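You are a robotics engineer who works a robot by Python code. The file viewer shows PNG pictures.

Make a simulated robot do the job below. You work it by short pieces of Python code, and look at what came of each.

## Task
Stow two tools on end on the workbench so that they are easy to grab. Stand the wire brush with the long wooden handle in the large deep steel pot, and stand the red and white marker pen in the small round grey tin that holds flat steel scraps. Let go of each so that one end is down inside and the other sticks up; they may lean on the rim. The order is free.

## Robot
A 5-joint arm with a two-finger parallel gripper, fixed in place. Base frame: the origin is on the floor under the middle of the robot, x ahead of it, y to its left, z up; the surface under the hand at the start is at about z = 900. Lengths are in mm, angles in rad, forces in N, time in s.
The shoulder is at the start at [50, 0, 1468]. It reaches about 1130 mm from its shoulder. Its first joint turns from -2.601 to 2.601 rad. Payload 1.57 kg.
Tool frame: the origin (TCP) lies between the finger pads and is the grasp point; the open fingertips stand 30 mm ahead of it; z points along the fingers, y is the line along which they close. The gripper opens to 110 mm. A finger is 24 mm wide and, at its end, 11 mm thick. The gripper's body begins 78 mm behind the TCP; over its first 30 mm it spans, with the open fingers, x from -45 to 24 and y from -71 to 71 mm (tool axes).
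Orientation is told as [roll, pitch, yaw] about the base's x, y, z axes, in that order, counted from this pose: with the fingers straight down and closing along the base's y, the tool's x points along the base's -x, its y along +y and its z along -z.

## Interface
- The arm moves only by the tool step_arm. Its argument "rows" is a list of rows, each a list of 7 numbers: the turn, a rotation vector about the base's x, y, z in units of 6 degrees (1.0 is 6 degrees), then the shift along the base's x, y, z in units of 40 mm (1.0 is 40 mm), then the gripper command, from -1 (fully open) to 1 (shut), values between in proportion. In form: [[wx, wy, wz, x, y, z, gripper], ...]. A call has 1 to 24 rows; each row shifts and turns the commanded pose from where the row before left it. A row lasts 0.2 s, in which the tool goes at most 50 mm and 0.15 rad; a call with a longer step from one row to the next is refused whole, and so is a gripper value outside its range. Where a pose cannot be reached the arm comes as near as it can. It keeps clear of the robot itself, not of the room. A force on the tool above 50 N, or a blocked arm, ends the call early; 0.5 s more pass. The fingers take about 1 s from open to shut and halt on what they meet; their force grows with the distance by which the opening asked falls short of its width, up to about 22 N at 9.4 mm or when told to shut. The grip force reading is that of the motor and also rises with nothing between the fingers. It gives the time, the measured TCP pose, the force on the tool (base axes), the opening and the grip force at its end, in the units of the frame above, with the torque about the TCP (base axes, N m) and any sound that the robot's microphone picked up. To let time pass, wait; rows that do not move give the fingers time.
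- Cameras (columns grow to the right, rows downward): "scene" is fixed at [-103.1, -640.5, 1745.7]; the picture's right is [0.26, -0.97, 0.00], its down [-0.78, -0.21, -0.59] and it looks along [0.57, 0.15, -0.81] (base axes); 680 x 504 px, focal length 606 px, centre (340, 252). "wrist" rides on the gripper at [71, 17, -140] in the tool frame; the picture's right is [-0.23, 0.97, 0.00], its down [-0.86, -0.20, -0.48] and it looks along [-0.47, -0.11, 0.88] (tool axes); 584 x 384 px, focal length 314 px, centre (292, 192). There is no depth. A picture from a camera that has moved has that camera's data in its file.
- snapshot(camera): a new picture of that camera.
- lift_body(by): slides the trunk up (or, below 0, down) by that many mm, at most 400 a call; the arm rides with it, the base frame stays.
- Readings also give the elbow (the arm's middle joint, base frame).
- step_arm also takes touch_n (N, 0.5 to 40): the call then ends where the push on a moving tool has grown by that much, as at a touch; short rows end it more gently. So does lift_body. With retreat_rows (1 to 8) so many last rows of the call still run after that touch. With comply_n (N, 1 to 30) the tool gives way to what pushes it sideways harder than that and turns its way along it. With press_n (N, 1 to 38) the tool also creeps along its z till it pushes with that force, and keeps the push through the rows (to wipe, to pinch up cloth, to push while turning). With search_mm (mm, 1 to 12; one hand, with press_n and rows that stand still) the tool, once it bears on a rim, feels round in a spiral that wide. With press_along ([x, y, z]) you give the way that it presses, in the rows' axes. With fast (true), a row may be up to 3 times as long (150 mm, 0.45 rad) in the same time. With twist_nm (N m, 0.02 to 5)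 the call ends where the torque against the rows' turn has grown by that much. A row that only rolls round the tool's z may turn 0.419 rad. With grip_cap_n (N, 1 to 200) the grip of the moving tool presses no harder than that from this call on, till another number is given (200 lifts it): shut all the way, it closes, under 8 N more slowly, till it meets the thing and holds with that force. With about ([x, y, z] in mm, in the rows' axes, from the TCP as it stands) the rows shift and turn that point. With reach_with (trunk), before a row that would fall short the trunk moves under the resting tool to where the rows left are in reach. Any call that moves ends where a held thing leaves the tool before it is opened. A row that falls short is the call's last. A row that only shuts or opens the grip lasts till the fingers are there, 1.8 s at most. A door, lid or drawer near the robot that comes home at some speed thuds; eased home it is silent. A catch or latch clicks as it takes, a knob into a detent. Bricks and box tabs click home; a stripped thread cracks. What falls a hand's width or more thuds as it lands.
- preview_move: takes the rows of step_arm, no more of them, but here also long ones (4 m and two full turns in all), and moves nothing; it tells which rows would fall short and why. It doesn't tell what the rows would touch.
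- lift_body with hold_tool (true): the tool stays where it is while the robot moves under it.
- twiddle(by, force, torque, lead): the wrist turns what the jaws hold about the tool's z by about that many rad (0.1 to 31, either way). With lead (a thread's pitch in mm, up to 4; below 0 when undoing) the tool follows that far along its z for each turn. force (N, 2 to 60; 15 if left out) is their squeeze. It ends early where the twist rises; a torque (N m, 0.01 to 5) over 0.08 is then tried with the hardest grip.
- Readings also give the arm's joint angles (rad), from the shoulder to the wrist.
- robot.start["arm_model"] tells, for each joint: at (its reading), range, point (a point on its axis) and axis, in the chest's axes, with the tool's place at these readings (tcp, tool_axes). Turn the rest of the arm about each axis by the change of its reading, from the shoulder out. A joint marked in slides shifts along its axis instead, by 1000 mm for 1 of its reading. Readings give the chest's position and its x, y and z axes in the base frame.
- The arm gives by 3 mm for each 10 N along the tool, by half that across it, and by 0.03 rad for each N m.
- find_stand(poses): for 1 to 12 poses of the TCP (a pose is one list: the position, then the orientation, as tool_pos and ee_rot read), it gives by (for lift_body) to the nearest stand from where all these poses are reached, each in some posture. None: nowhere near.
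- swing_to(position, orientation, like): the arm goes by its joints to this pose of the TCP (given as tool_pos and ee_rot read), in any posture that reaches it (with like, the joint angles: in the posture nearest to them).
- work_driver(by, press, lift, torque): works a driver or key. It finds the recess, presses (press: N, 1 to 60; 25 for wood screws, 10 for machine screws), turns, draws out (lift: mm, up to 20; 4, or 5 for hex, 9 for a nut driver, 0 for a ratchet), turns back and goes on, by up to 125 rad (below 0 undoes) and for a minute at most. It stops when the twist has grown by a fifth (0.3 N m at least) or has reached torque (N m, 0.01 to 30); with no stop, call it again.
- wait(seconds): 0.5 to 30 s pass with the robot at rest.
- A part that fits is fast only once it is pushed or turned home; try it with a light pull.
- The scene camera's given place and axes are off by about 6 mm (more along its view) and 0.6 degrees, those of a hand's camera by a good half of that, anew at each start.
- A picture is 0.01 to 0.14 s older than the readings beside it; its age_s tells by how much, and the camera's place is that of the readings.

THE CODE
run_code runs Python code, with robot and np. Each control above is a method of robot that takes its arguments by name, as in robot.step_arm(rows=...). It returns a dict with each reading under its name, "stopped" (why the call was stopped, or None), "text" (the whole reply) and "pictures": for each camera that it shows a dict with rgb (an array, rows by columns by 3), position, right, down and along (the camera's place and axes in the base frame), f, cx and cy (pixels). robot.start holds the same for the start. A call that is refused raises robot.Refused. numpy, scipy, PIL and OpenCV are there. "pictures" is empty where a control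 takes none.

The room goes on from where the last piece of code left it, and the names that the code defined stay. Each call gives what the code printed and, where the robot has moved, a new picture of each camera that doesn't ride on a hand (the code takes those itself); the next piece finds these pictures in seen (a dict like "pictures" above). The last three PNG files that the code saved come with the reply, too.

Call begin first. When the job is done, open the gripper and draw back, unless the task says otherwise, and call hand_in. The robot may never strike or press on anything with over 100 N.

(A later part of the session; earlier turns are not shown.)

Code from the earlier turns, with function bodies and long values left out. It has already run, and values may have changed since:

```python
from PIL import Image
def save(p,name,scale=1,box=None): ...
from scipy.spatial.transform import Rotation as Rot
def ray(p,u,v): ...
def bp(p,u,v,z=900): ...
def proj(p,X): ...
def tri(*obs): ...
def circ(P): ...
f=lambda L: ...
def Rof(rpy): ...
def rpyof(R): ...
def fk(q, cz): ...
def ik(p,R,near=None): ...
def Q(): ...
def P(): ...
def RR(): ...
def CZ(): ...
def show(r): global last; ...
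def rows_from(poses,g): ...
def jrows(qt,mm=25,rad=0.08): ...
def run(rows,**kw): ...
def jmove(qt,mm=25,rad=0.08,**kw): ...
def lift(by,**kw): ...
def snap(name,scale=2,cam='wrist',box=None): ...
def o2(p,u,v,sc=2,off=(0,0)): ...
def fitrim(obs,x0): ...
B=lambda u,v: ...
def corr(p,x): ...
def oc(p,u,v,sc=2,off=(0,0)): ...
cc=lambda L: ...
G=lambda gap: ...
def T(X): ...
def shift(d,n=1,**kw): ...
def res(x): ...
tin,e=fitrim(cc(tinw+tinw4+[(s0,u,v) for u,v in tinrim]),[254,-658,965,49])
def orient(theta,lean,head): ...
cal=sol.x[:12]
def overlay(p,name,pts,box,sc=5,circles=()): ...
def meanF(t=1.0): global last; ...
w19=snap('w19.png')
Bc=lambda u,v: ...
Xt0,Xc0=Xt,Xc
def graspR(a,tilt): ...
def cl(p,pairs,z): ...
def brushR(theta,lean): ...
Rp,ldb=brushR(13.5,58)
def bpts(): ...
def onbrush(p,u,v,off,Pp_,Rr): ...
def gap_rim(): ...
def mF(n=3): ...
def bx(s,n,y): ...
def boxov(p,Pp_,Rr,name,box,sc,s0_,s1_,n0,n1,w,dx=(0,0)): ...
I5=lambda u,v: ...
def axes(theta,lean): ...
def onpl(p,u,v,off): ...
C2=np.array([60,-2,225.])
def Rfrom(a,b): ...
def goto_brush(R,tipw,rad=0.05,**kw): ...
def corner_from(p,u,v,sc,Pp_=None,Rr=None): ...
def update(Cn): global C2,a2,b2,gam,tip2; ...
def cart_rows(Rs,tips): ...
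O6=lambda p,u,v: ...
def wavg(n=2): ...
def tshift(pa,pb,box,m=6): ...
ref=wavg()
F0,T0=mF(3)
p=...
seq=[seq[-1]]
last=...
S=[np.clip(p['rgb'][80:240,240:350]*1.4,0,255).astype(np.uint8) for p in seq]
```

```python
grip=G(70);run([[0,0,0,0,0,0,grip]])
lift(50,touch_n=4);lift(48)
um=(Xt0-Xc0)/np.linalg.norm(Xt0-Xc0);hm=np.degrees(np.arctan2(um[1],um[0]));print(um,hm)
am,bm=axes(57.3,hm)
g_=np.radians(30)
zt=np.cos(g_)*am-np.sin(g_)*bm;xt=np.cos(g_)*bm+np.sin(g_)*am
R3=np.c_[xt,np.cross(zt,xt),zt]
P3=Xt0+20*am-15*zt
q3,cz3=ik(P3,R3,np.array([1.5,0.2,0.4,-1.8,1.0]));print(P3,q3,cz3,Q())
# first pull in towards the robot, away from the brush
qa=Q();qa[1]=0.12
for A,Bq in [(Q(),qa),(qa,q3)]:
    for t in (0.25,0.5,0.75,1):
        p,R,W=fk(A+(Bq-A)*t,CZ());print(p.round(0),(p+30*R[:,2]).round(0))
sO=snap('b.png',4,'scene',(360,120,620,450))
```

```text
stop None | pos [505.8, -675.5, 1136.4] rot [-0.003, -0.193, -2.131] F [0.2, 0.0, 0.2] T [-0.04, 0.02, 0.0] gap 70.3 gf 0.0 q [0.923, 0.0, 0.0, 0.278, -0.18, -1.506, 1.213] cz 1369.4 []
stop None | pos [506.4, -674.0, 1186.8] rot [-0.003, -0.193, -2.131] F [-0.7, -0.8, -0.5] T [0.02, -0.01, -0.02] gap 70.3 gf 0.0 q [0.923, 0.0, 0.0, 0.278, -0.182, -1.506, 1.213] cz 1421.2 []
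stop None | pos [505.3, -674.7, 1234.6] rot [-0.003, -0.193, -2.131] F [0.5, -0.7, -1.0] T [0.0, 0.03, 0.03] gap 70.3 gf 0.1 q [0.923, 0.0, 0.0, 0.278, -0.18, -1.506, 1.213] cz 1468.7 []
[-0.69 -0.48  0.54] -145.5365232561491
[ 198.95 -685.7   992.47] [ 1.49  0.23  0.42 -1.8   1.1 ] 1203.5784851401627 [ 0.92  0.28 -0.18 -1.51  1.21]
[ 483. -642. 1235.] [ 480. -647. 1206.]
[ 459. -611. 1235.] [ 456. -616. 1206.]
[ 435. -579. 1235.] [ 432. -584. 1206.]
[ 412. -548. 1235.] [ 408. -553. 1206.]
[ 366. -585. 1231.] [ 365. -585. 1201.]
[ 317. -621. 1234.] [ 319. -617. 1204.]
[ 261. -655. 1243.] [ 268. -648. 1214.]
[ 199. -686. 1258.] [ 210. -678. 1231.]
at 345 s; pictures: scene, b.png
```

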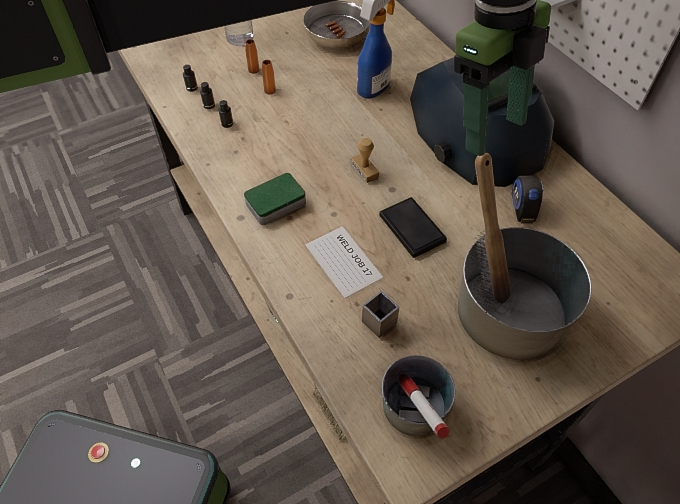

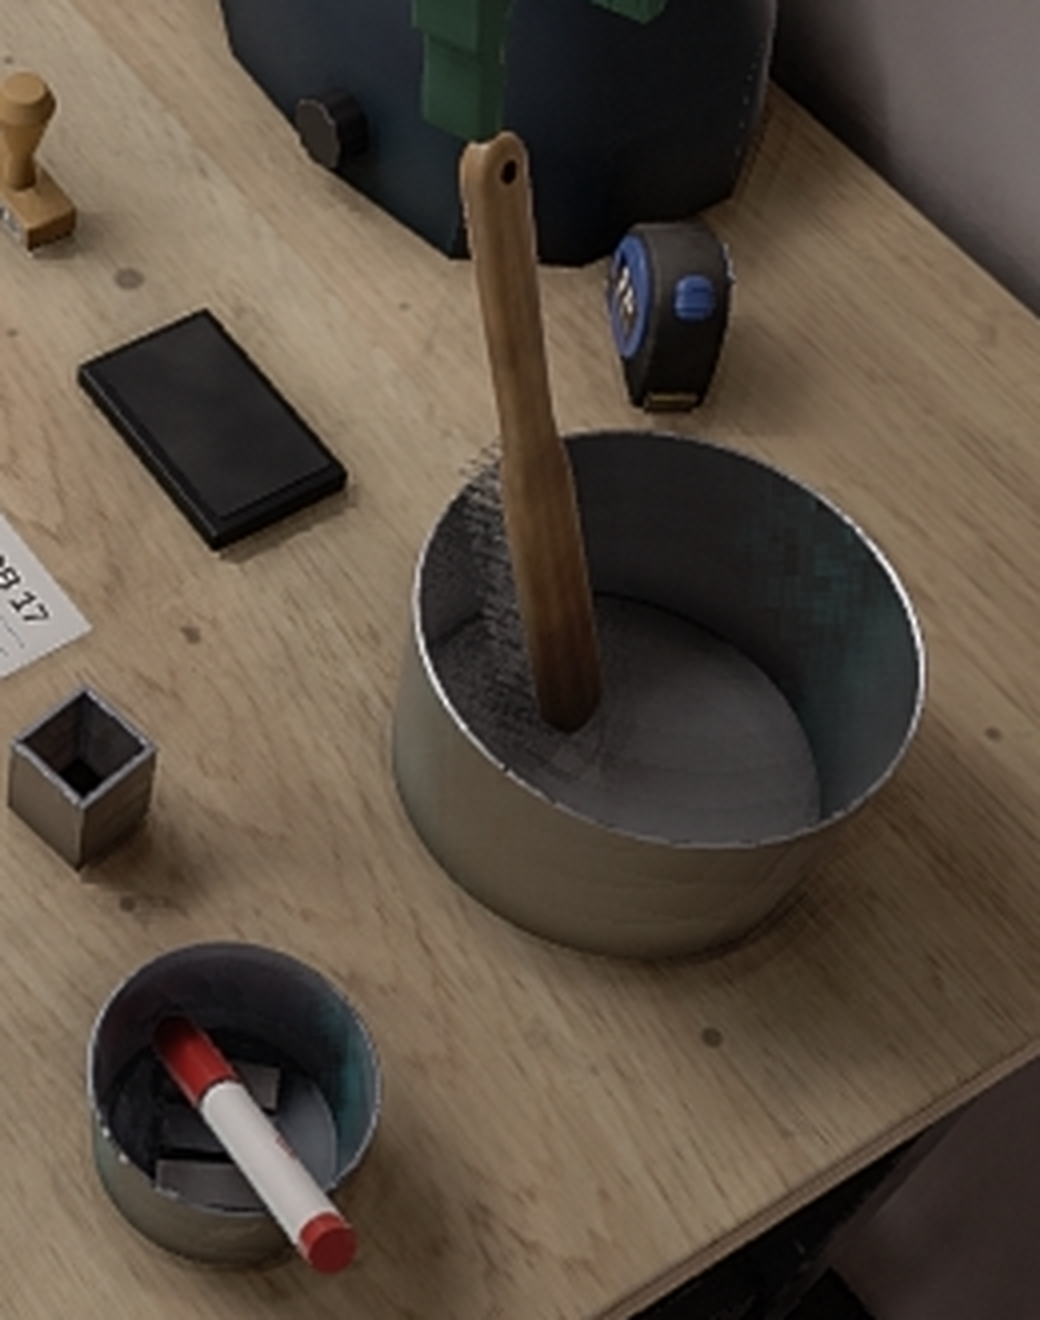

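```python
jmove(qa,20);grip=G(40);jmove(q3,25,0.1)
lift(P3[2]+70-P()[2])
w43=snap('w43.png')
```

```text
stop None | pos [411.1, -549.2, 1234.7] rot [0.001, -0.192, -2.128] F [-0.4, 0.3, 0.2] T [-0.01, -0.03, -0.01] gap 70.3 gf 0.1 q [0.925, 0.0, 0.0, 0.119, -0.18, -1.501, 1.211] cz 1468.5 []
stop None | pos [198.5, -685.4, 1256.9] rot [-0.001, 0.478, -2.54] F [0.0, 0.2, 0.6] T [0.03, 0.02, -0.03] gap 40.0 gf 0.0 q [1.494, 0.0, 0.0, 0.229, 0.422, -1.805, 1.098] cz 1468.8 []
stop None | pos [198.2, -684.7, 1064.5] rot [-0.001, 0.478, -2.54] F [-0.4, 0.4, -0.6] T [-0.06, 0.03, -0.02] gap 40.0 gf 0.0 q [1.494, 0.0, 0.0, 0.23, 0.421, -1.805, 1.098] cz 1274.7 []
at 353 s; pictures: scene, w43.png
```

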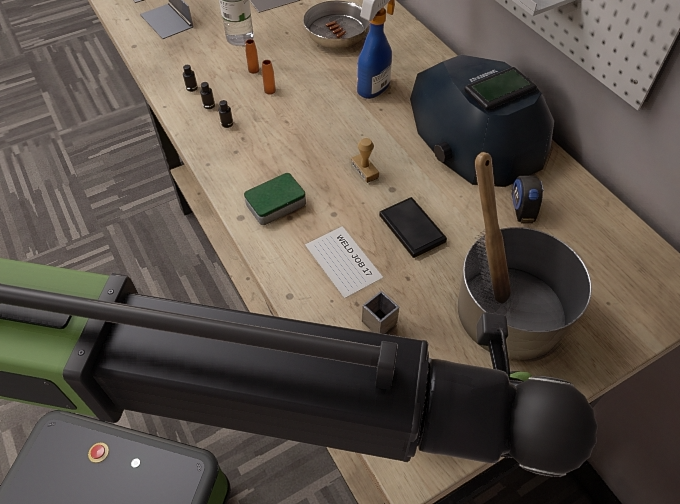

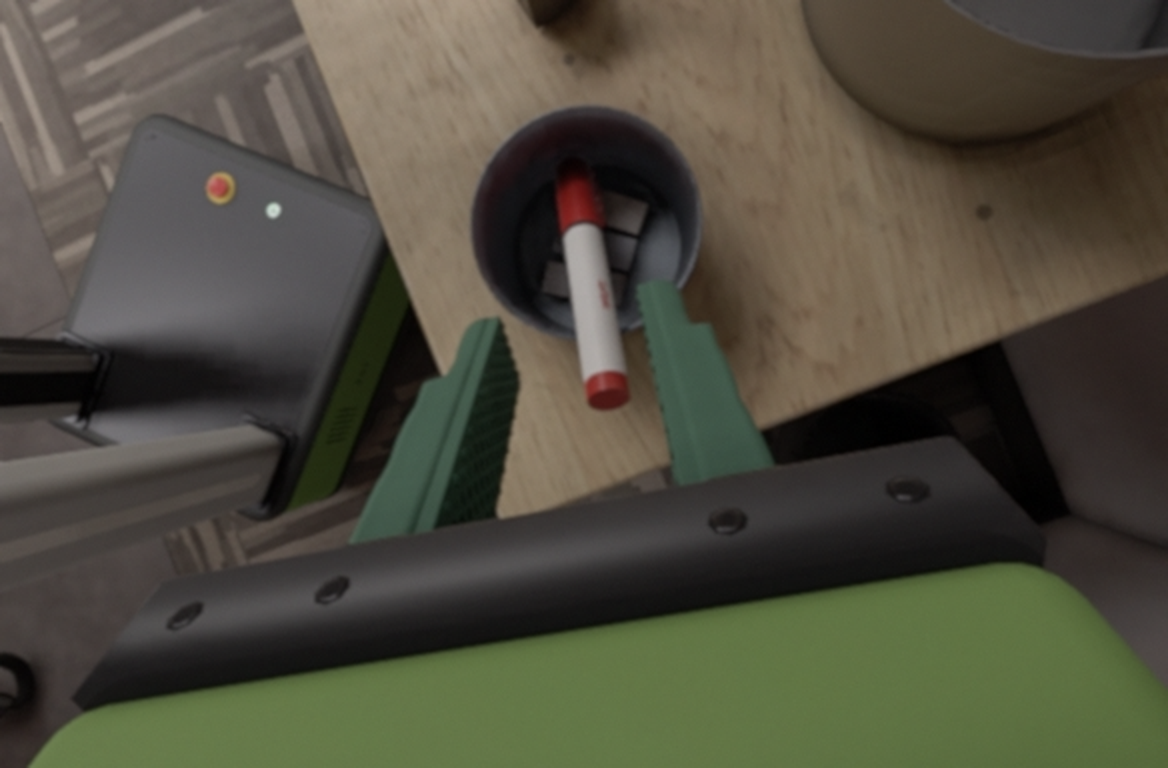

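```python
Xt,e=tri(Bc(558,733),oc(w19,383,271),oc(w43,608,398));print('tail',Xt,e,T(Xt))
Xm,e=tri(Bc(392,505),oc(w19,572,217),oc(w43,582,231));print('mid',Xm,e,T(Xm))
Xc,e=tri(Bc(315,405),oc(w19,646,197),oc(w43,573,168));print('cap',Xc,e,T(Xc))
P3=Xt+20*am-15*zt
d=P3-P();d[2]=0;print(d)
shift(d)
lift(P3[2]-P()[2],touch_n=2.5)
w44=snap('w44.png')
```

```text
tail [ 191.52 -691.56  988.84] [0.8, 1.2, 1.6] [-43.14   1.94  62.86]
mid [ 254.5  -648.69  938.36] [0.6, 0.5, 1.0] [  1.28   2.32 142.72]
cap [ 285.04 -627.51  915.45] [1.0, 1.3, 0.8] [ 23.75   2.18 180.17]
[ 1.53 -1.22  0.  ]
stop None | pos [199.8, -685.9, 1062.1] rot [-0.001, 0.478, -2.54] F [0.5, -0.9, -0.2] T [0.02, -0.03, 0.0] gap 40.0 gf 0.0 q [1.491, 0.0, 0.0, 0.23, 0.422, -1.805, 1.1] cz 1273.7 []
stop None | pos [199.3, -685.5, 993.6] rot [-0.001, 0.478, -2.54] F [0.4, -0.1, 0.9] T [0.0, 0.04, -0.01] gap 40.0 gf 0.0 q [1.491, 0.0, 0.0, 0.23, 0.422, -1.803, 1.1] cz 1204.8 []
at 358 s; pictures: scene, w44.png
```

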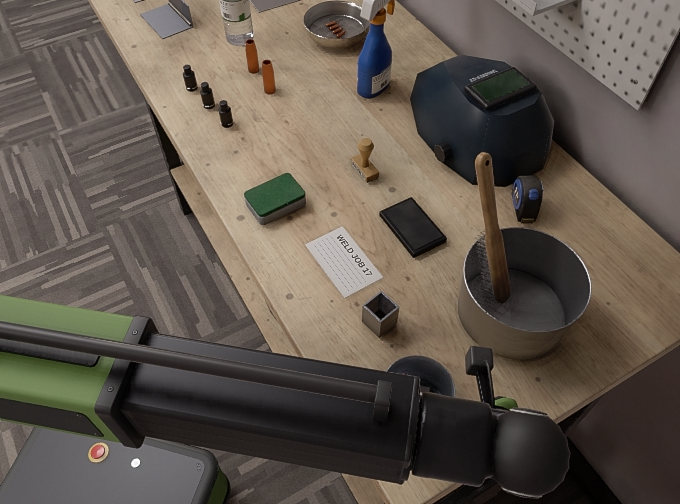

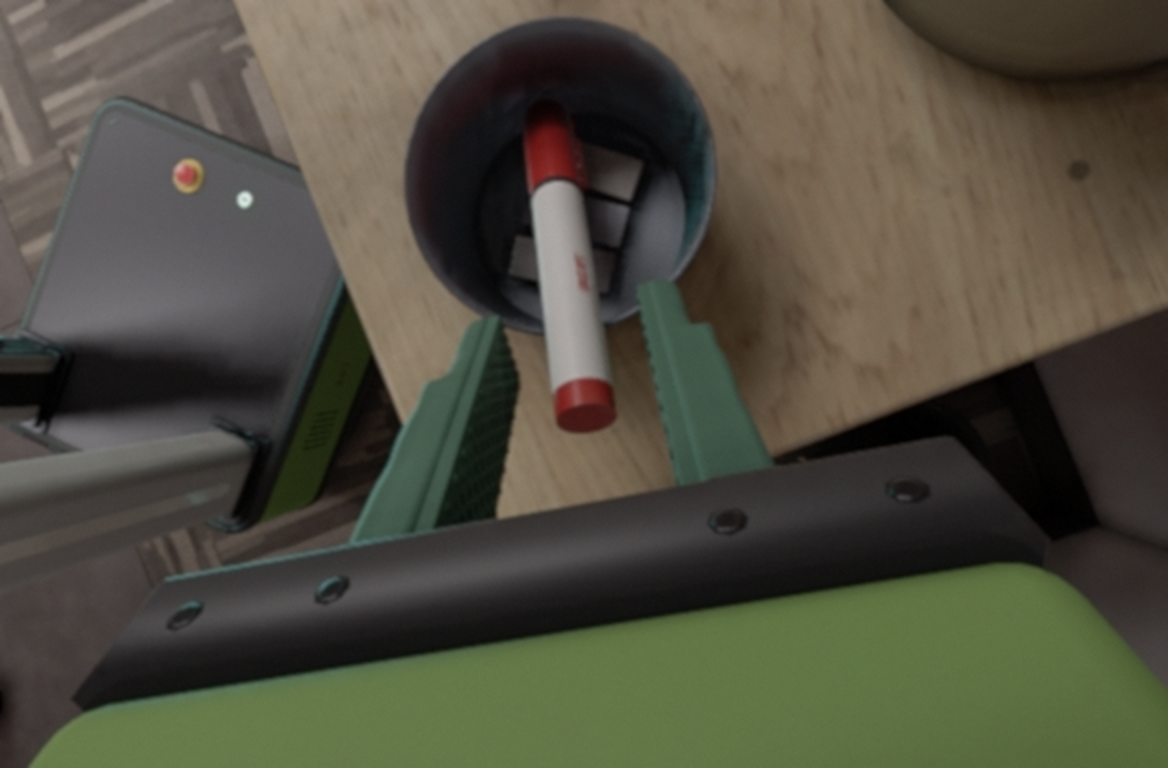

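```python
print(T(Xt),T(Xm),T(Xc))
run([[0,0,0,0,0,0,G(24)]]);grip=1.0;run([[0,0,0,0,0,0,grip]]*3)
Pg3,Rg3=P(),RR();mt3,mc3=T(Xt),T(Xc)
w45=wavg()
lift(8,touch_n=6);shift(-am*[1,1,0]*6,2)
lift(70)
w46=wavg(3);P46,R46=P(),RR()
print(tshift(w45,w46,(268,100,305,215),8))
wa=dict(w46,rgb=np.clip(w46['rgb']*1.5,0,255).astype(np.uint8))
save(wa,'a.png',5,(200,30,400,230))
```

```text
[-10.92   0.59  -0.3 ] [33.5   0.97 79.56] [ 55.96   0.83 117.01]
stop None | pos [199.5, -685.1, 992.7] rot [-0.001, 0.478, -2.54] F [0.2, -0.2, 0.9] T [0.03, 0.02, -0.01] gap 24.1 gf 0.1 q [1.491, 0.0, 0.0, 0.23, 0.422, -1.805, 1.1] cz 1203.8 []
stop None | pos [199.6, -687.0, 992.0] rot [-0.001, 0.478, -2.54] F [0.0, 0.3, 1.6] T [-0.02, 0.01, 0.02] gap 15.9 gf 21.6 q [1.491, 0.0, 0.0, 0.232, 0.422, -1.805, 1.1] cz 1203.8 []
stop None | pos [199.8, -687.1, 1001.0] rot [-0.001, 0.478, -2.54] F [0.0, 1.2, -0.2] T [-0.04, 0.04, -0.02] gap 15.9 gf 21.7 q [1.491, 0.0, 0.0, 0.23, 0.422, -1.803, 1.1] cz 1211.9 []
stop None | pos [195.5, -689.0, 1001.1] rot [-0.001, 0.478, -2.54] F [0.3, 0.2, -0.6] T [-0.01, 0.03, 0.01] gap 15.9 gf 21.7 q [1.497, 0.0, 0.0, 0.234, 0.421, -1.806, 1.094] cz 1211.9 []
stop None | pos [195.1, -688.4, 1070.8] rot [-0.001, 0.478, -2.54] F [0.2, -0.4, -0.2] T [-0.01, 0.0, 0.02] gap 15.9 gf 22.3 q [1.497, 0.0, 0.0, 0.234, 0.421, -1.806, 1.094] cz 1281.3 []
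(array([ 0. , -0.4]), 0.97)
at 363 s; pictures: scene, a.png
```

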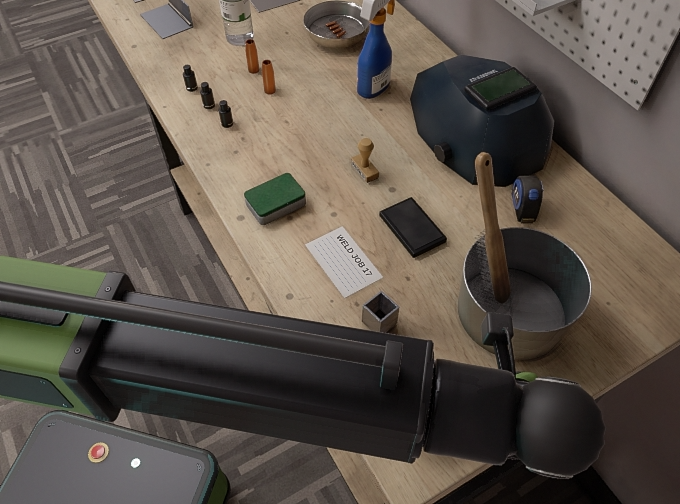

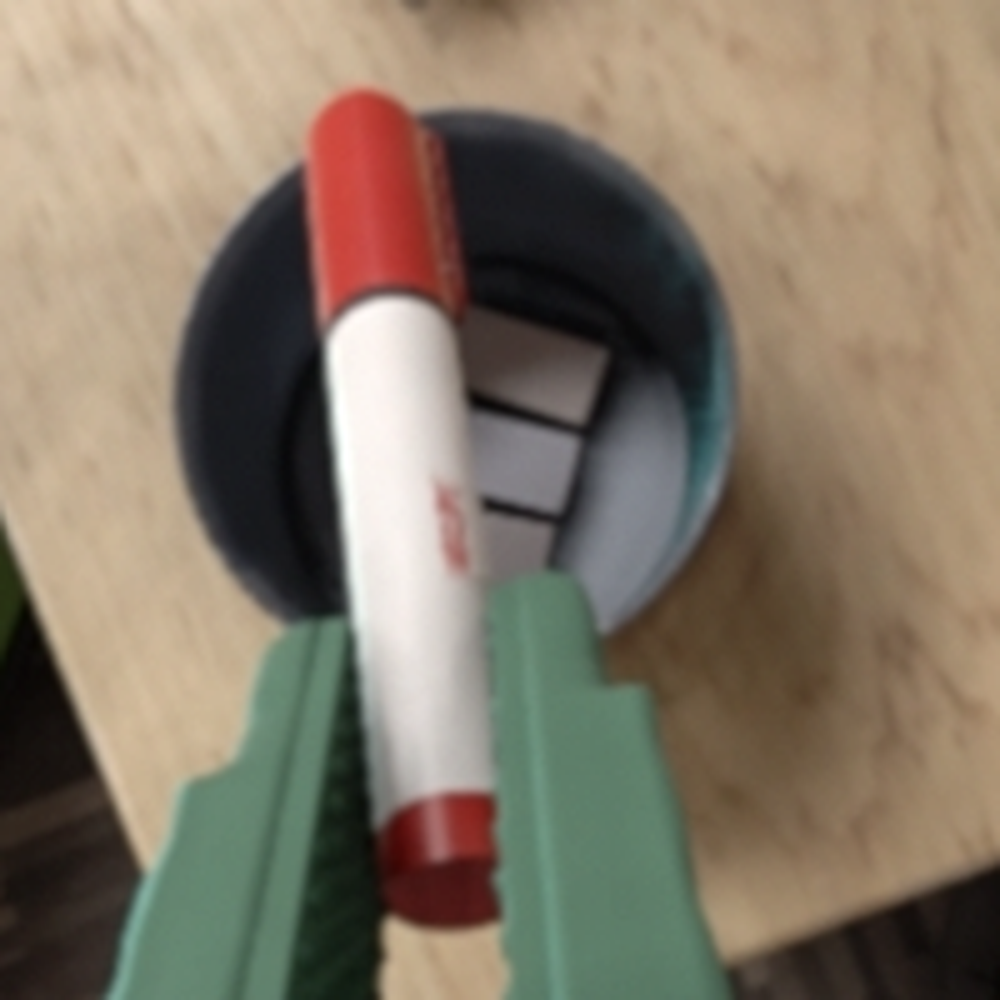

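```python
O5=lambda u,v:oc(w46,u,v,5,(200,30))
rp=np.array([bp(*O5(u,v),z=tin[2]) for u,v in [(177,400),(215,245),(300,165),(470,112),(620,165),(710,275),(738,410),(705,540),(630,620),(215,550)]]);ct,rt,e=circ(rp);print('rim',ct,rt,e)
fp=np.array([bp(*O5(u,v),z=902) for u,v in [(688,470),(668,385),(655,570),(605,628),(540,272),(600,305),(283,440),(300,360),(300,540)]]);print('floor',circ(fp),np.linalg.norm(fp[:,:2]-ct,axis=1))
sp=np.array([bp(*O5(u,v),z=908) for u,v in [(610,352),(584,423),(583,436),(560,508),(556,522),(546,568)]]);print(sp)
nd=np.array([np.cos(np.radians(-83)),np.sin(np.radians(-83)),0]);td=np.array([-nd[1],nd[0],0])
print('along normal',(sp[:,:2]-ct)@nd[:2],'tangent',(sp[:,:2]-ct)@td[:2])
for n,A,Bq in [('far corner',O5(610,352),oc(w44,643,161)),('mid corner',O5(583,436),oc(w44,630,206))]:
    print(n,tri(A,Bq))
# marker in the tool frame: both edges at known depth
def tray(p,u,v,sc,off,Pp_,Rr):
    o,d=ray(*oc(p,u,v,sc,off));return Rr.T@(o-Pp_),Rr.T@d
def ony(u,v):
    o,d=tray(w46,u,v,5,(200,30),P46,R46);return o+d*(0-o[1])/d[1]
print(mt3,mc3,(mc3-mt3)/np.linalg.norm(mc3-mt3))
for X in (mt3,mc3): print((proj(corr(w46,cal),P46+R46@(X*[1,0,1]))-[200,30]+.5)*5)
```

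```text
rim [ 253.28 -652.7 ] 49.6 0.6
floor (array([ 252.51, -652.35]), np.float64(42.8), np.float64(1.0)) [43.1  41.89 42.8  43.27 41.65 40.91 43.16 45.24 41.97]
[[ 283.3  -669.25  908.  ]
 [ 268.04 -669.95  908.  ]
 [ 265.52 -670.8   908.  ]
 [ 250.2  -672.16  908.  ]
 [ 247.24 -672.51  908.  ]
 [ 237.76 -674.29  908.  ]]
along normal [20.08 18.92 19.45 18.94 18.93 19.54] tangent [ 27.78  12.55   9.94  -5.43  -8.41 -18.03]
far corner (array([ 279.09, -670.82,  925.17]), [0.4, 0.6])
mid corner (array([ 262.54, -672.4 ,  924.06]), [0.2, 0.2])
[-9.65 -0.82 -1.44] [ 57.23  -0.57 115.87] [0.5  0.   0.87]
[449.13 887.11]
[355.44 123.18]
at 363 s; pictures: none, as the robot has not moved
```

```python
a3=np.array([.5,0,.866]);b3=np.array([.866,0,-.5]);mc3=np.array([57.,0,116]);mt3=mc3-136*a3
def R3from(th,lean):
    a,b=axes(th,lean);return np.c_[a,b,np.cross(a,b)]@np.c_[a3,b3,np.cross(a3,b3)].T
ct=np.array([253.8,-652.2])
R4=R3from(8,-83)
fw=np.r_[ct,980]+nd*29
q4_,cz4=ik(fw-R4@mc3,R4,np.array([1.2,0.1,-0.1,-1.3,0.2]));print(q4_,cz4)
lift(1352-CZ())
for t in (0.25,0.5,0.75,1):
    p,R,W=fk(Q()+(q4_-Q())*t,CZ());print(p.round(0),(p+R@mc3).round(0))
jmove(q4_,15,0.08)
lift(940-(P()+RR()@mc3)[2],touch_n=3)
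def look(n):
    w=wavg(3);s=robot.snapshot(camera='scene')['pictures']['scene']
    save(dict(w,rgb=(255*(w['rgb']/255)**0.65).astype(np.uint8)),'a.png',6,(200,0,380,170))
    overlay(dict(s,rgb=(255*(s['rgb']/255)**0.65).astype(np.uint8)),'b.png',[P()+RR()@mc3],(370,335,490,445),8,[[*ct,tin[2],49.3]])
    X=P()+RR()@mc3;print('cap',X,'r',(X[:2]-ct)@nd[:2],'t',(X[:2]-ct)@td[:2])
    return w,s
w47,s47=look(0)
```

```text
[ 1.25  0.11 -0.08 -1.19  0.21] 1329.1815247055645
stop None | pos [195.2, -688.9, 1141.5] rot [-0.001, 0.478, -2.54] F [-0.1, -0.3, -0.6] T [0.0, 0.0, 0.02] gap 15.9 gf 21.2 q [1.497, 0.0, 0.0, 0.234, 0.421, -1.806, 1.094] cz 1352.3 []
[ 213. -688. 1126.] [ 281. -633. 1031.]
[ 228. -689. 1119.] [ 274. -642. 1008.]
[ 242. -690. 1121.] [ 264. -659.  998.]
[ 258. -690. 1132.] [ 257. -681. 1003.]
stop None | pos [257.1, -689.3, 1131.2] rot [0.007, -0.387, -1.45] F [0.9, -0.9, 0.2] T [-0.01, -0.01, 0.04] gap 15.8 gf 22.6 q [1.257, 0.0, 0.0, 0.112, -0.072, -1.19, 0.206] cz 1351.2 []
stop None | pos [257.8, -690.4, 1070.0] rot [0.007, -0.387, -1.45] F [0.3, 1.0, -0.3] T [0.0, 0.0, 0.0] gap 15.9 gf 22.5 q [1.255, 0.0, 0.0, 0.112, -0.07, -1.19, 0.206] cz 1290.9 []
cap [ 257.52 -681.36  941.07] r 29.39799272009423 t 0.13916685830030376
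at 373 s; pictures: scene, a.png, b.png
```

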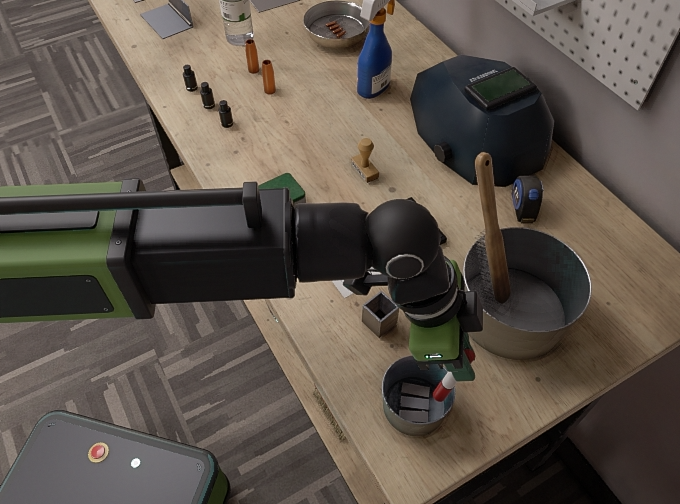

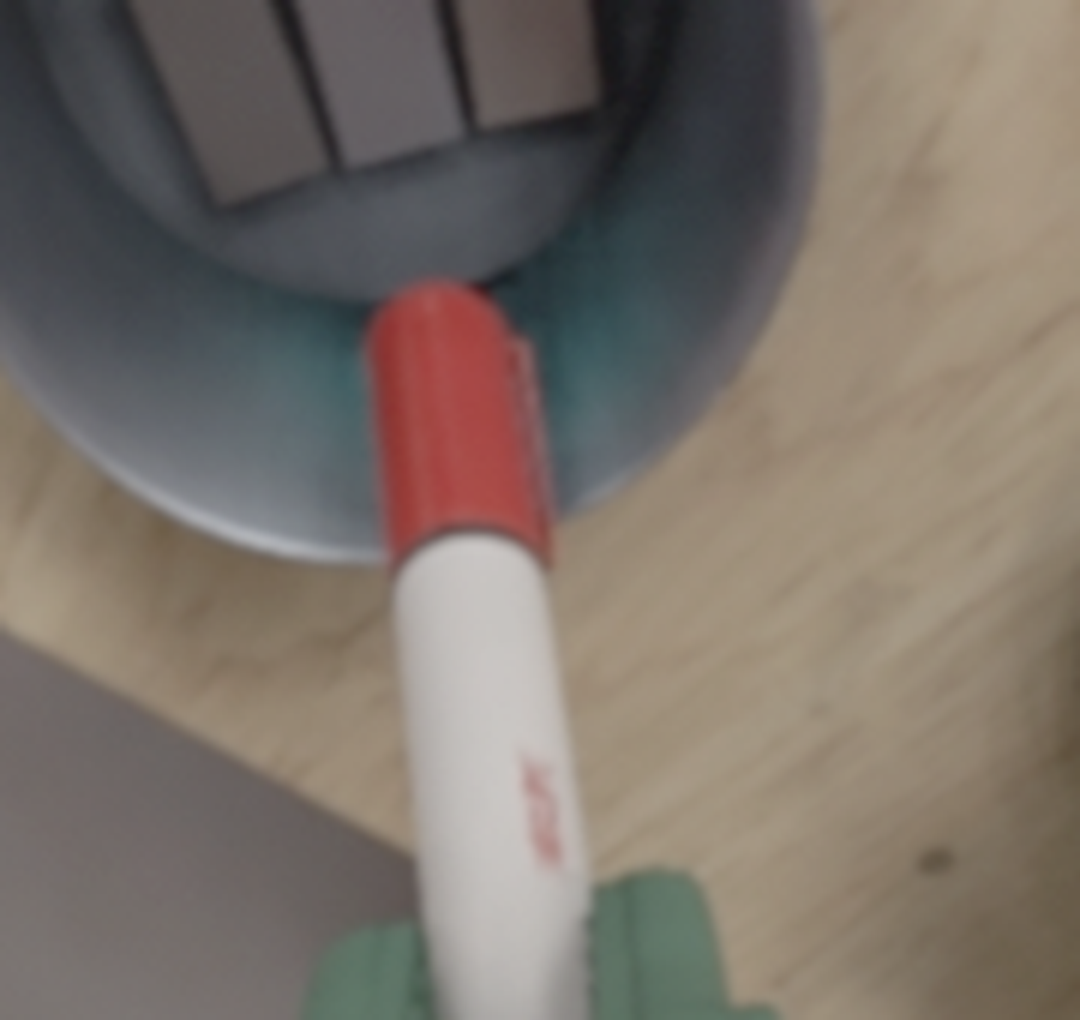

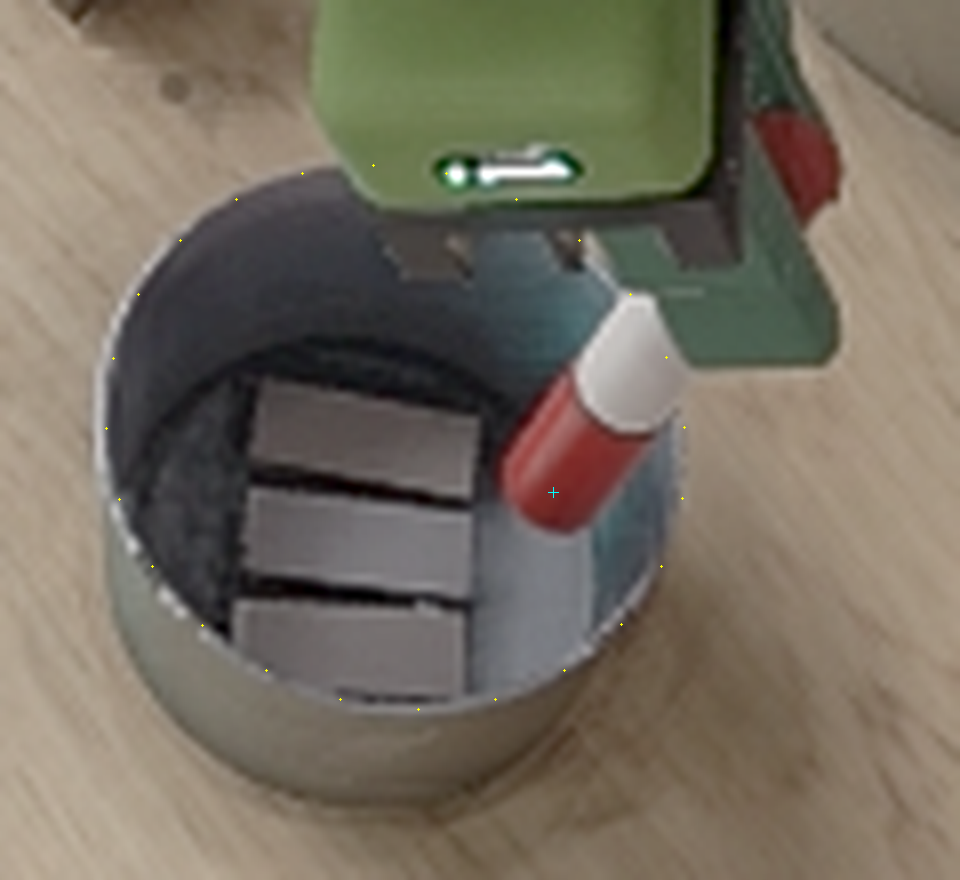

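```python
lift(914-(P()+RR()@mc3)[2],touch_n=2.5)
w48,s48=look(0)
```

```text
stop None | pos [257.8, -689.4, 1041.8] rot [0.007, -0.387, -1.45] F [0.4, 0.0, -0.7] T [0.02, 0.02, -0.01] gap 15.9 gf 21.5 q [1.257, 0.0, 0.0, 0.112, -0.07, -1.189, 0.206] cz 1261.9 []
cap [ 257.52 -680.36  912.87] r 28.40544656845291 t 0.2610362017054512
at 375 s; pictures: scene, a.png, b.png
```

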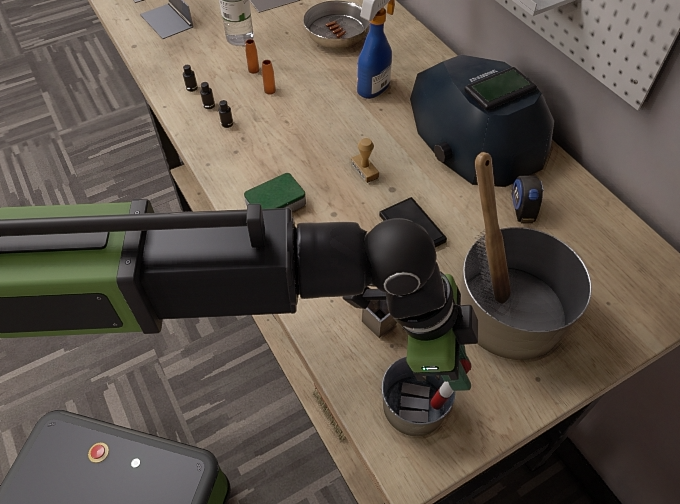

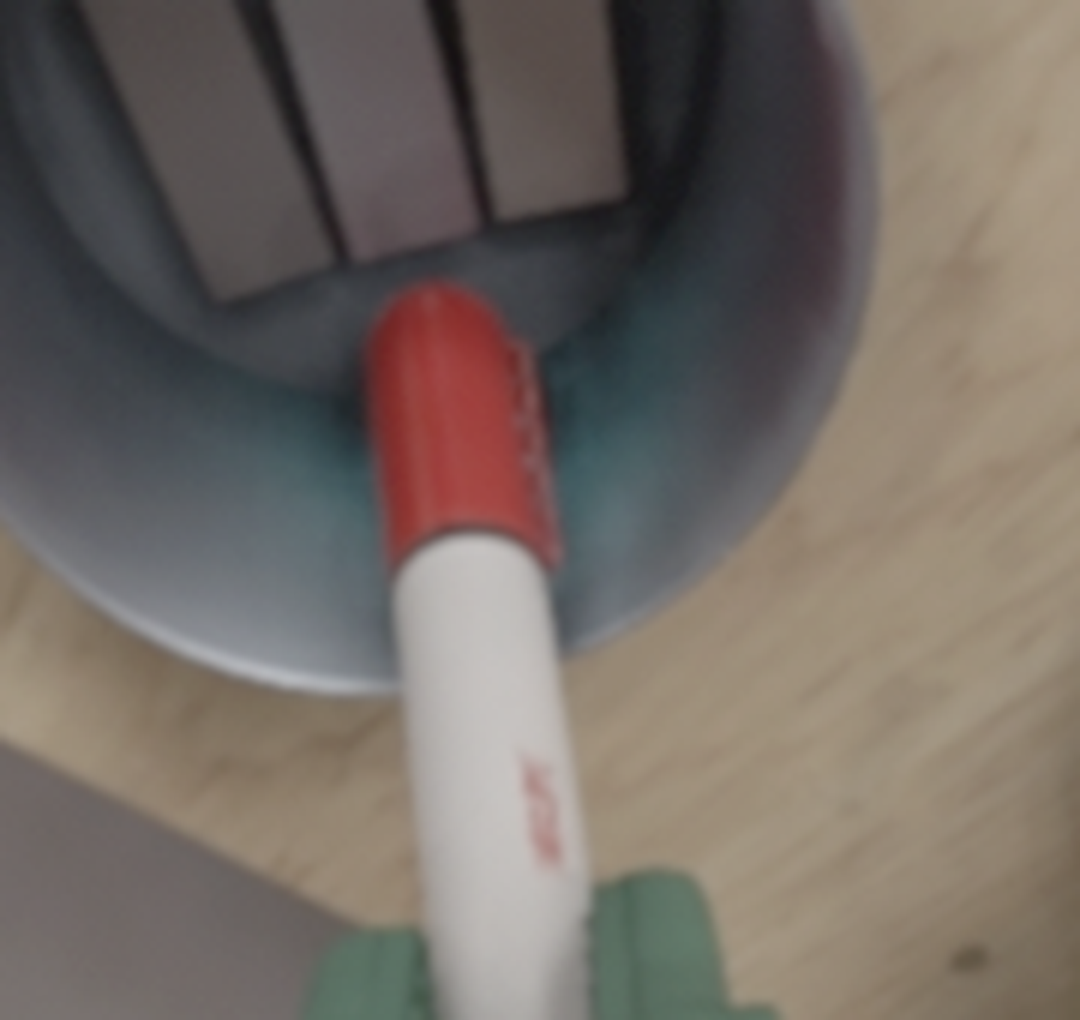

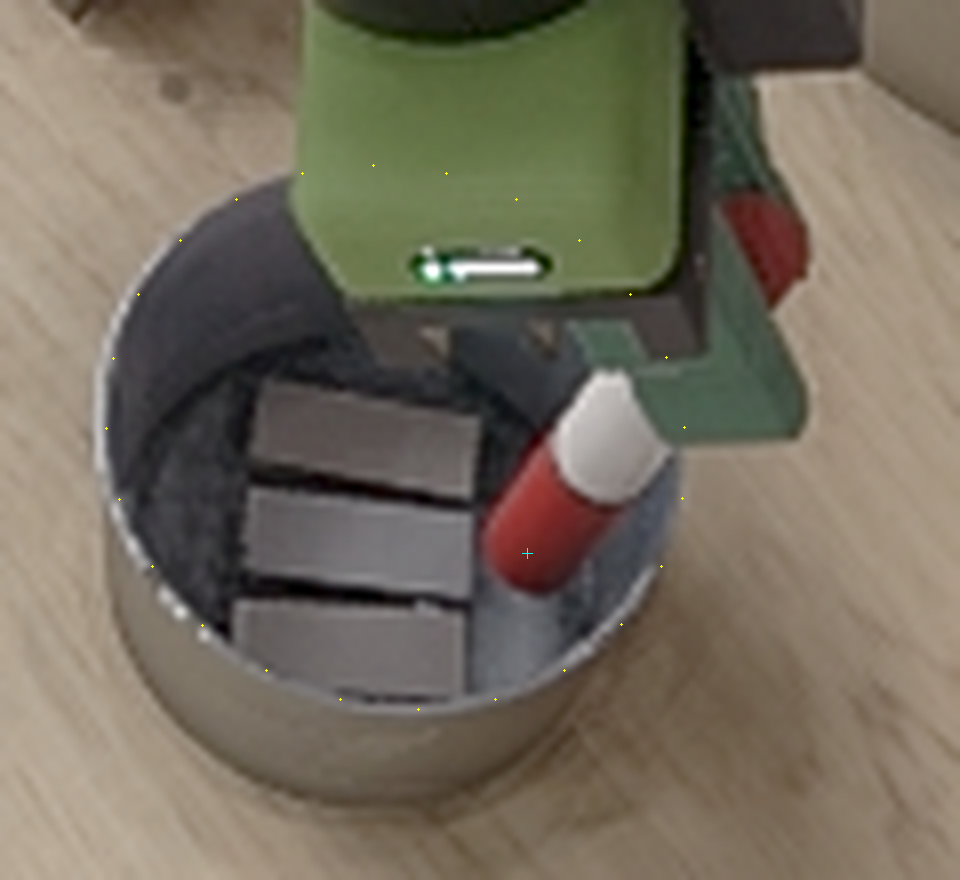

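```python
def MF(t=1.5):
    global last
    last=robot.wait(seconds=t);return np.array(last['mean force'])
F0=MF(2);print(F0)
for st in [3,2,2,1.5,1.5,1.5,1.5,1.5]:
    r=robot.lift_body(by=-st,touch_n=2.5)
    F=MF();X=P()+RR()@mc3;print(r['stopped'],X,CZ(),F-F0)
    if (F-F0)[2]>0.5 or r['stopped']: break
w49,s49=look(0)
```

```text
[ 0.13 -0.01 -0.11]
None [ 257.52 -682.46  910.27] 1261.4 [ 0.02 -0.05 -0.1 ]
None [ 258.12 -681.06  910.27] 1257.7 [-0.26 -0.11 -0.09]
None [ 257.32 -681.96  906.77] 1256.1 [-0.29  0.02 -0.12]
None [ 257.22 -680.06  905.47] 1254.7 [-0.19 -0.22 -0.24]
the force on the tool changed by as much as was asked; the commanded pose is now the measured one [ 256.24 -681.69  904.36] 1253.1 [0.1  0.05 2.41]
cap [ 256.24 -681.69  904.36] r 29.56700728788692 t -1.175694515794879
at 388 s; pictures: scene, a.png, b.png
```

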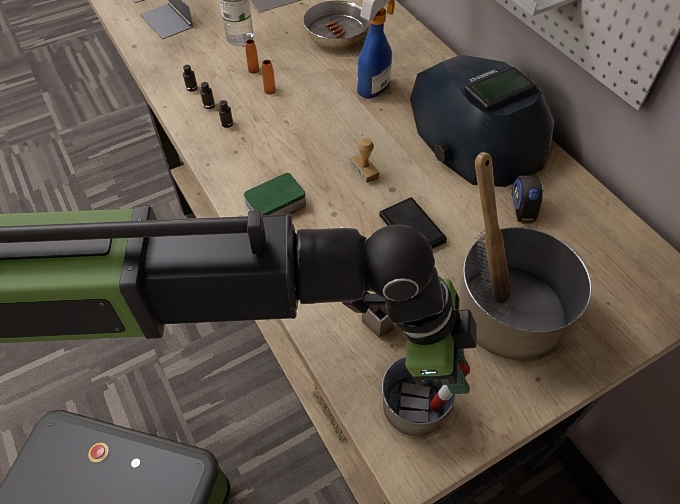

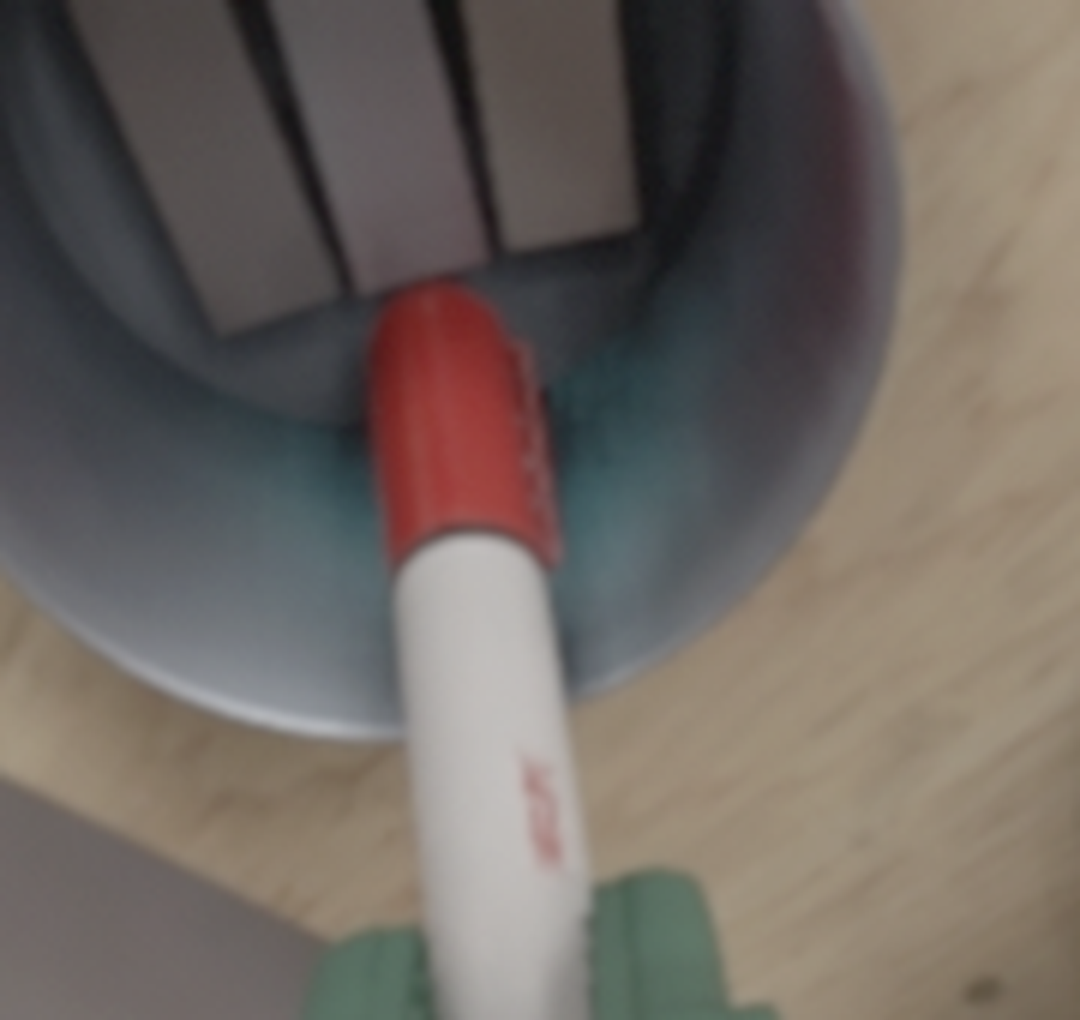

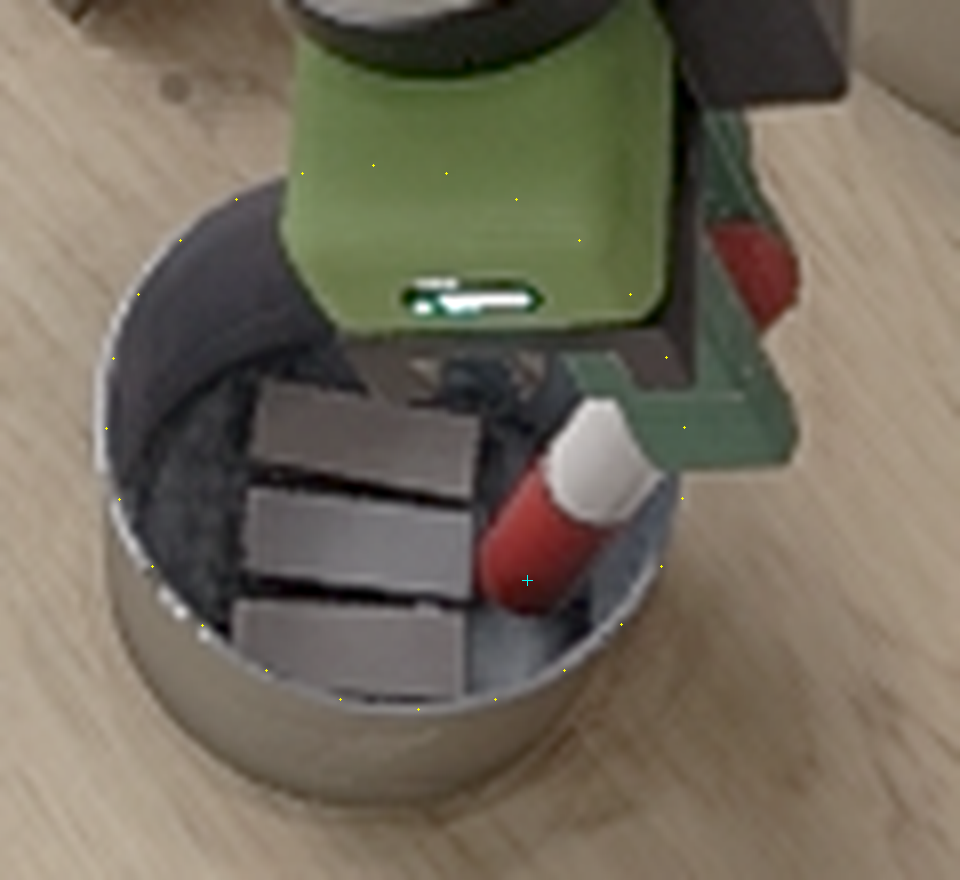

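```python
lift(4.5)
q=Q();p,R,W=fk(q,CZ());Xf=p+R@mc3
Rn=Rot.from_rotvec(np.cross([0,0,1.],nd)*np.radians(2.3)).as_matrix()@R
qn,czn=ik(Xf-Rn@mc3,Rn,q);print(Xf,czn-CZ())
jmove(qn,3,0.015)
F=MF();print(P()+RR()@mc3,CZ(),F-F0,'tilt',np.degrees(np.arccos(-(RR()@a3)[2])))
w50,s50=look(0)
```

```text
stop None | pos [258.5, -688.9, 1038.2] rot [0.005, -0.388, -1.45] F [0.4, 0.2, -1.3] T [-0.02, 0.01, 0.02] gap 15.9 gf 21.6 q [1.257, 0.0, 0.0, 0.112, -0.07, -1.19, 0.204] cz 1258.4 []
[ 257.37 -680.41  909.45] 2.9562708148223464
stop None | pos [258.9, -694.9, 1034.6] rot [0.01, -0.352, -1.452] F [0.6, -0.2, -0.6] T [0.05, -0.03, -0.01] gap 15.9 gf 22.0 q [1.26, 0.0, 0.0, 0.124, -0.058, -1.225, 0.199] cz 1256.9 []
[ 258.78 -681.52  906.07] 1256.9 [-0.26  0.53 -0.08] tilt 9.859486985196023
cap [ 258.78 -681.52  906.07] r 29.704801492585876 t 1.3706364828990965
at 392 s; pictures: scene, a.png, b.png
```

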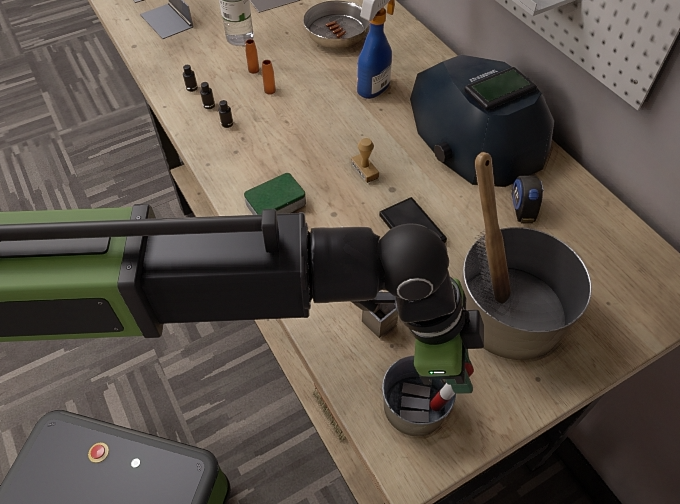

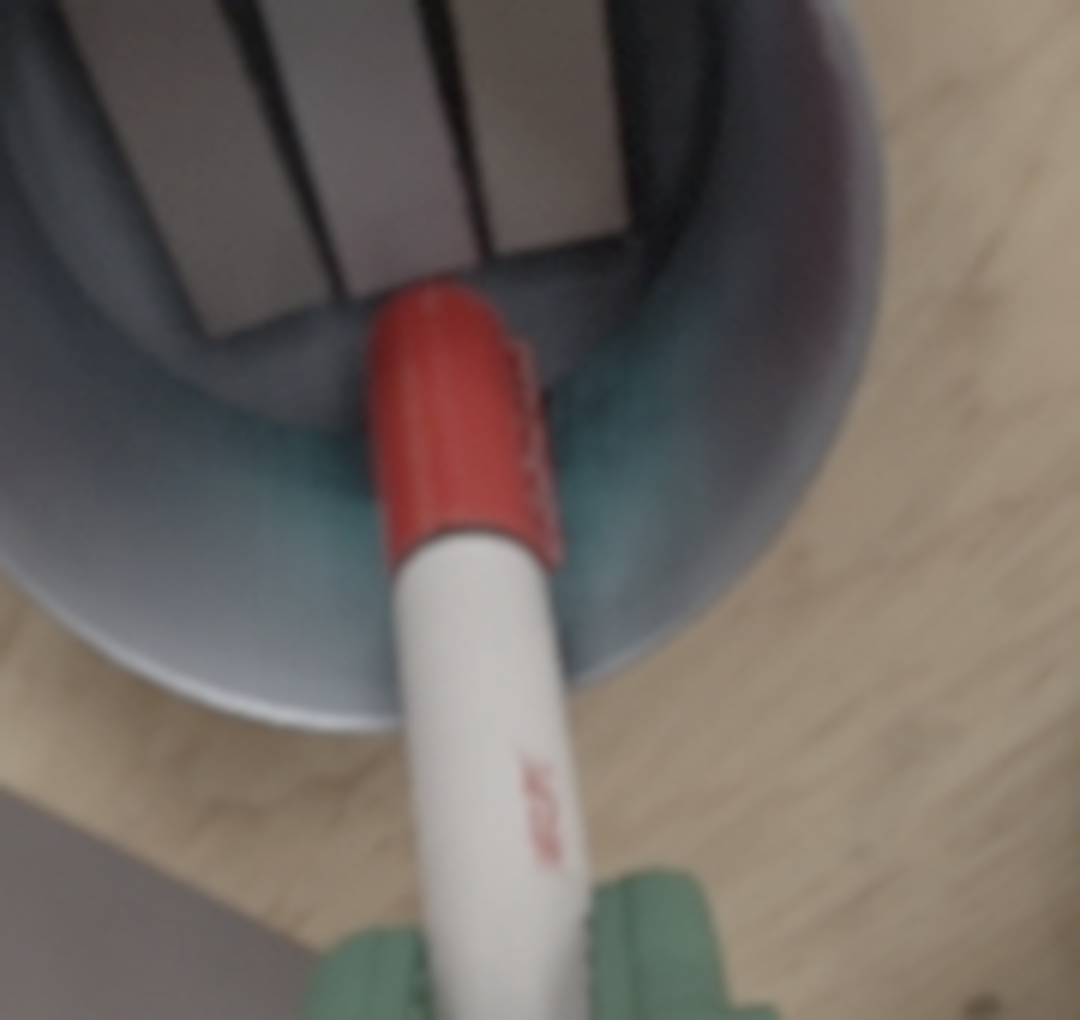

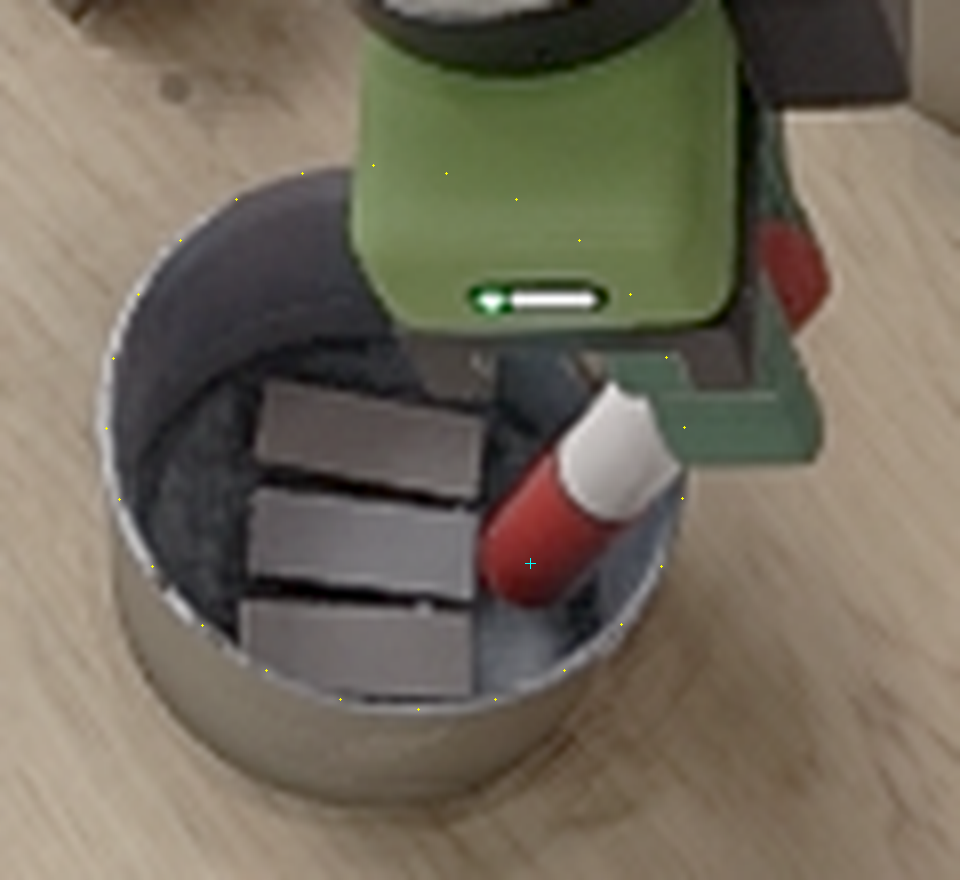

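```python
O6b=lambda p,u,v:oc(p,u,v,6,(200,0))
rp=np.array([bp(*O6b(w50,u,v),z=tin[2]) for u,v in [(10,565),(130,660),(250,712),(370,727),(600,668),(720,592),(820,455),(875,290),(878,140),(850,20)]]);c_,r_,e=circ(rp);print(c_,r_,e)
X=P()+RR()@mc3;u=-RR()@a3;Y=X+u*(tin[2]-X[2])/u[2];v=Y[:2]-c_
print('radial',np.degrees(np.arctan2(v[1],v[0])),np.linalg.norm(v),'lean',np.degrees(np.arctan2(u[1],u[0])))
for uv in [(470,545),(435,320),(505,950)]:
    o,d=tray(w50,*uv,6,(200,0),P(),RR());t=((mc3-o)@b3)/(d@b3);print(o+d*t)
for st in [1.5,1.2,1.2,1.2]:
    r=robot.lift_body(by=-st,touch_n=2.0)
    F=MF();X=P()+RR()@mc3;print(r['stopped'],X,CZ(),F-F0)
    if (F-F0)[2]>0.4 or r['stopped']: break
```

```text
[ 253.49 -652.75] 49.4 0.4
radial -81.28910684244012 38.520908997466535 lean -86.67539037394569
[36.91 -0.22 81.21]
[ 58.72  -0.93 118.97]
[ 7.04 -2.03 29.47]
the force on the tool changed by as much as was asked; the commanded pose is now the measured one [ 260.61 -681.67  904.34] 1257.2 [0.03 0.03 4.68]
at 394 s; pictures: scene
```

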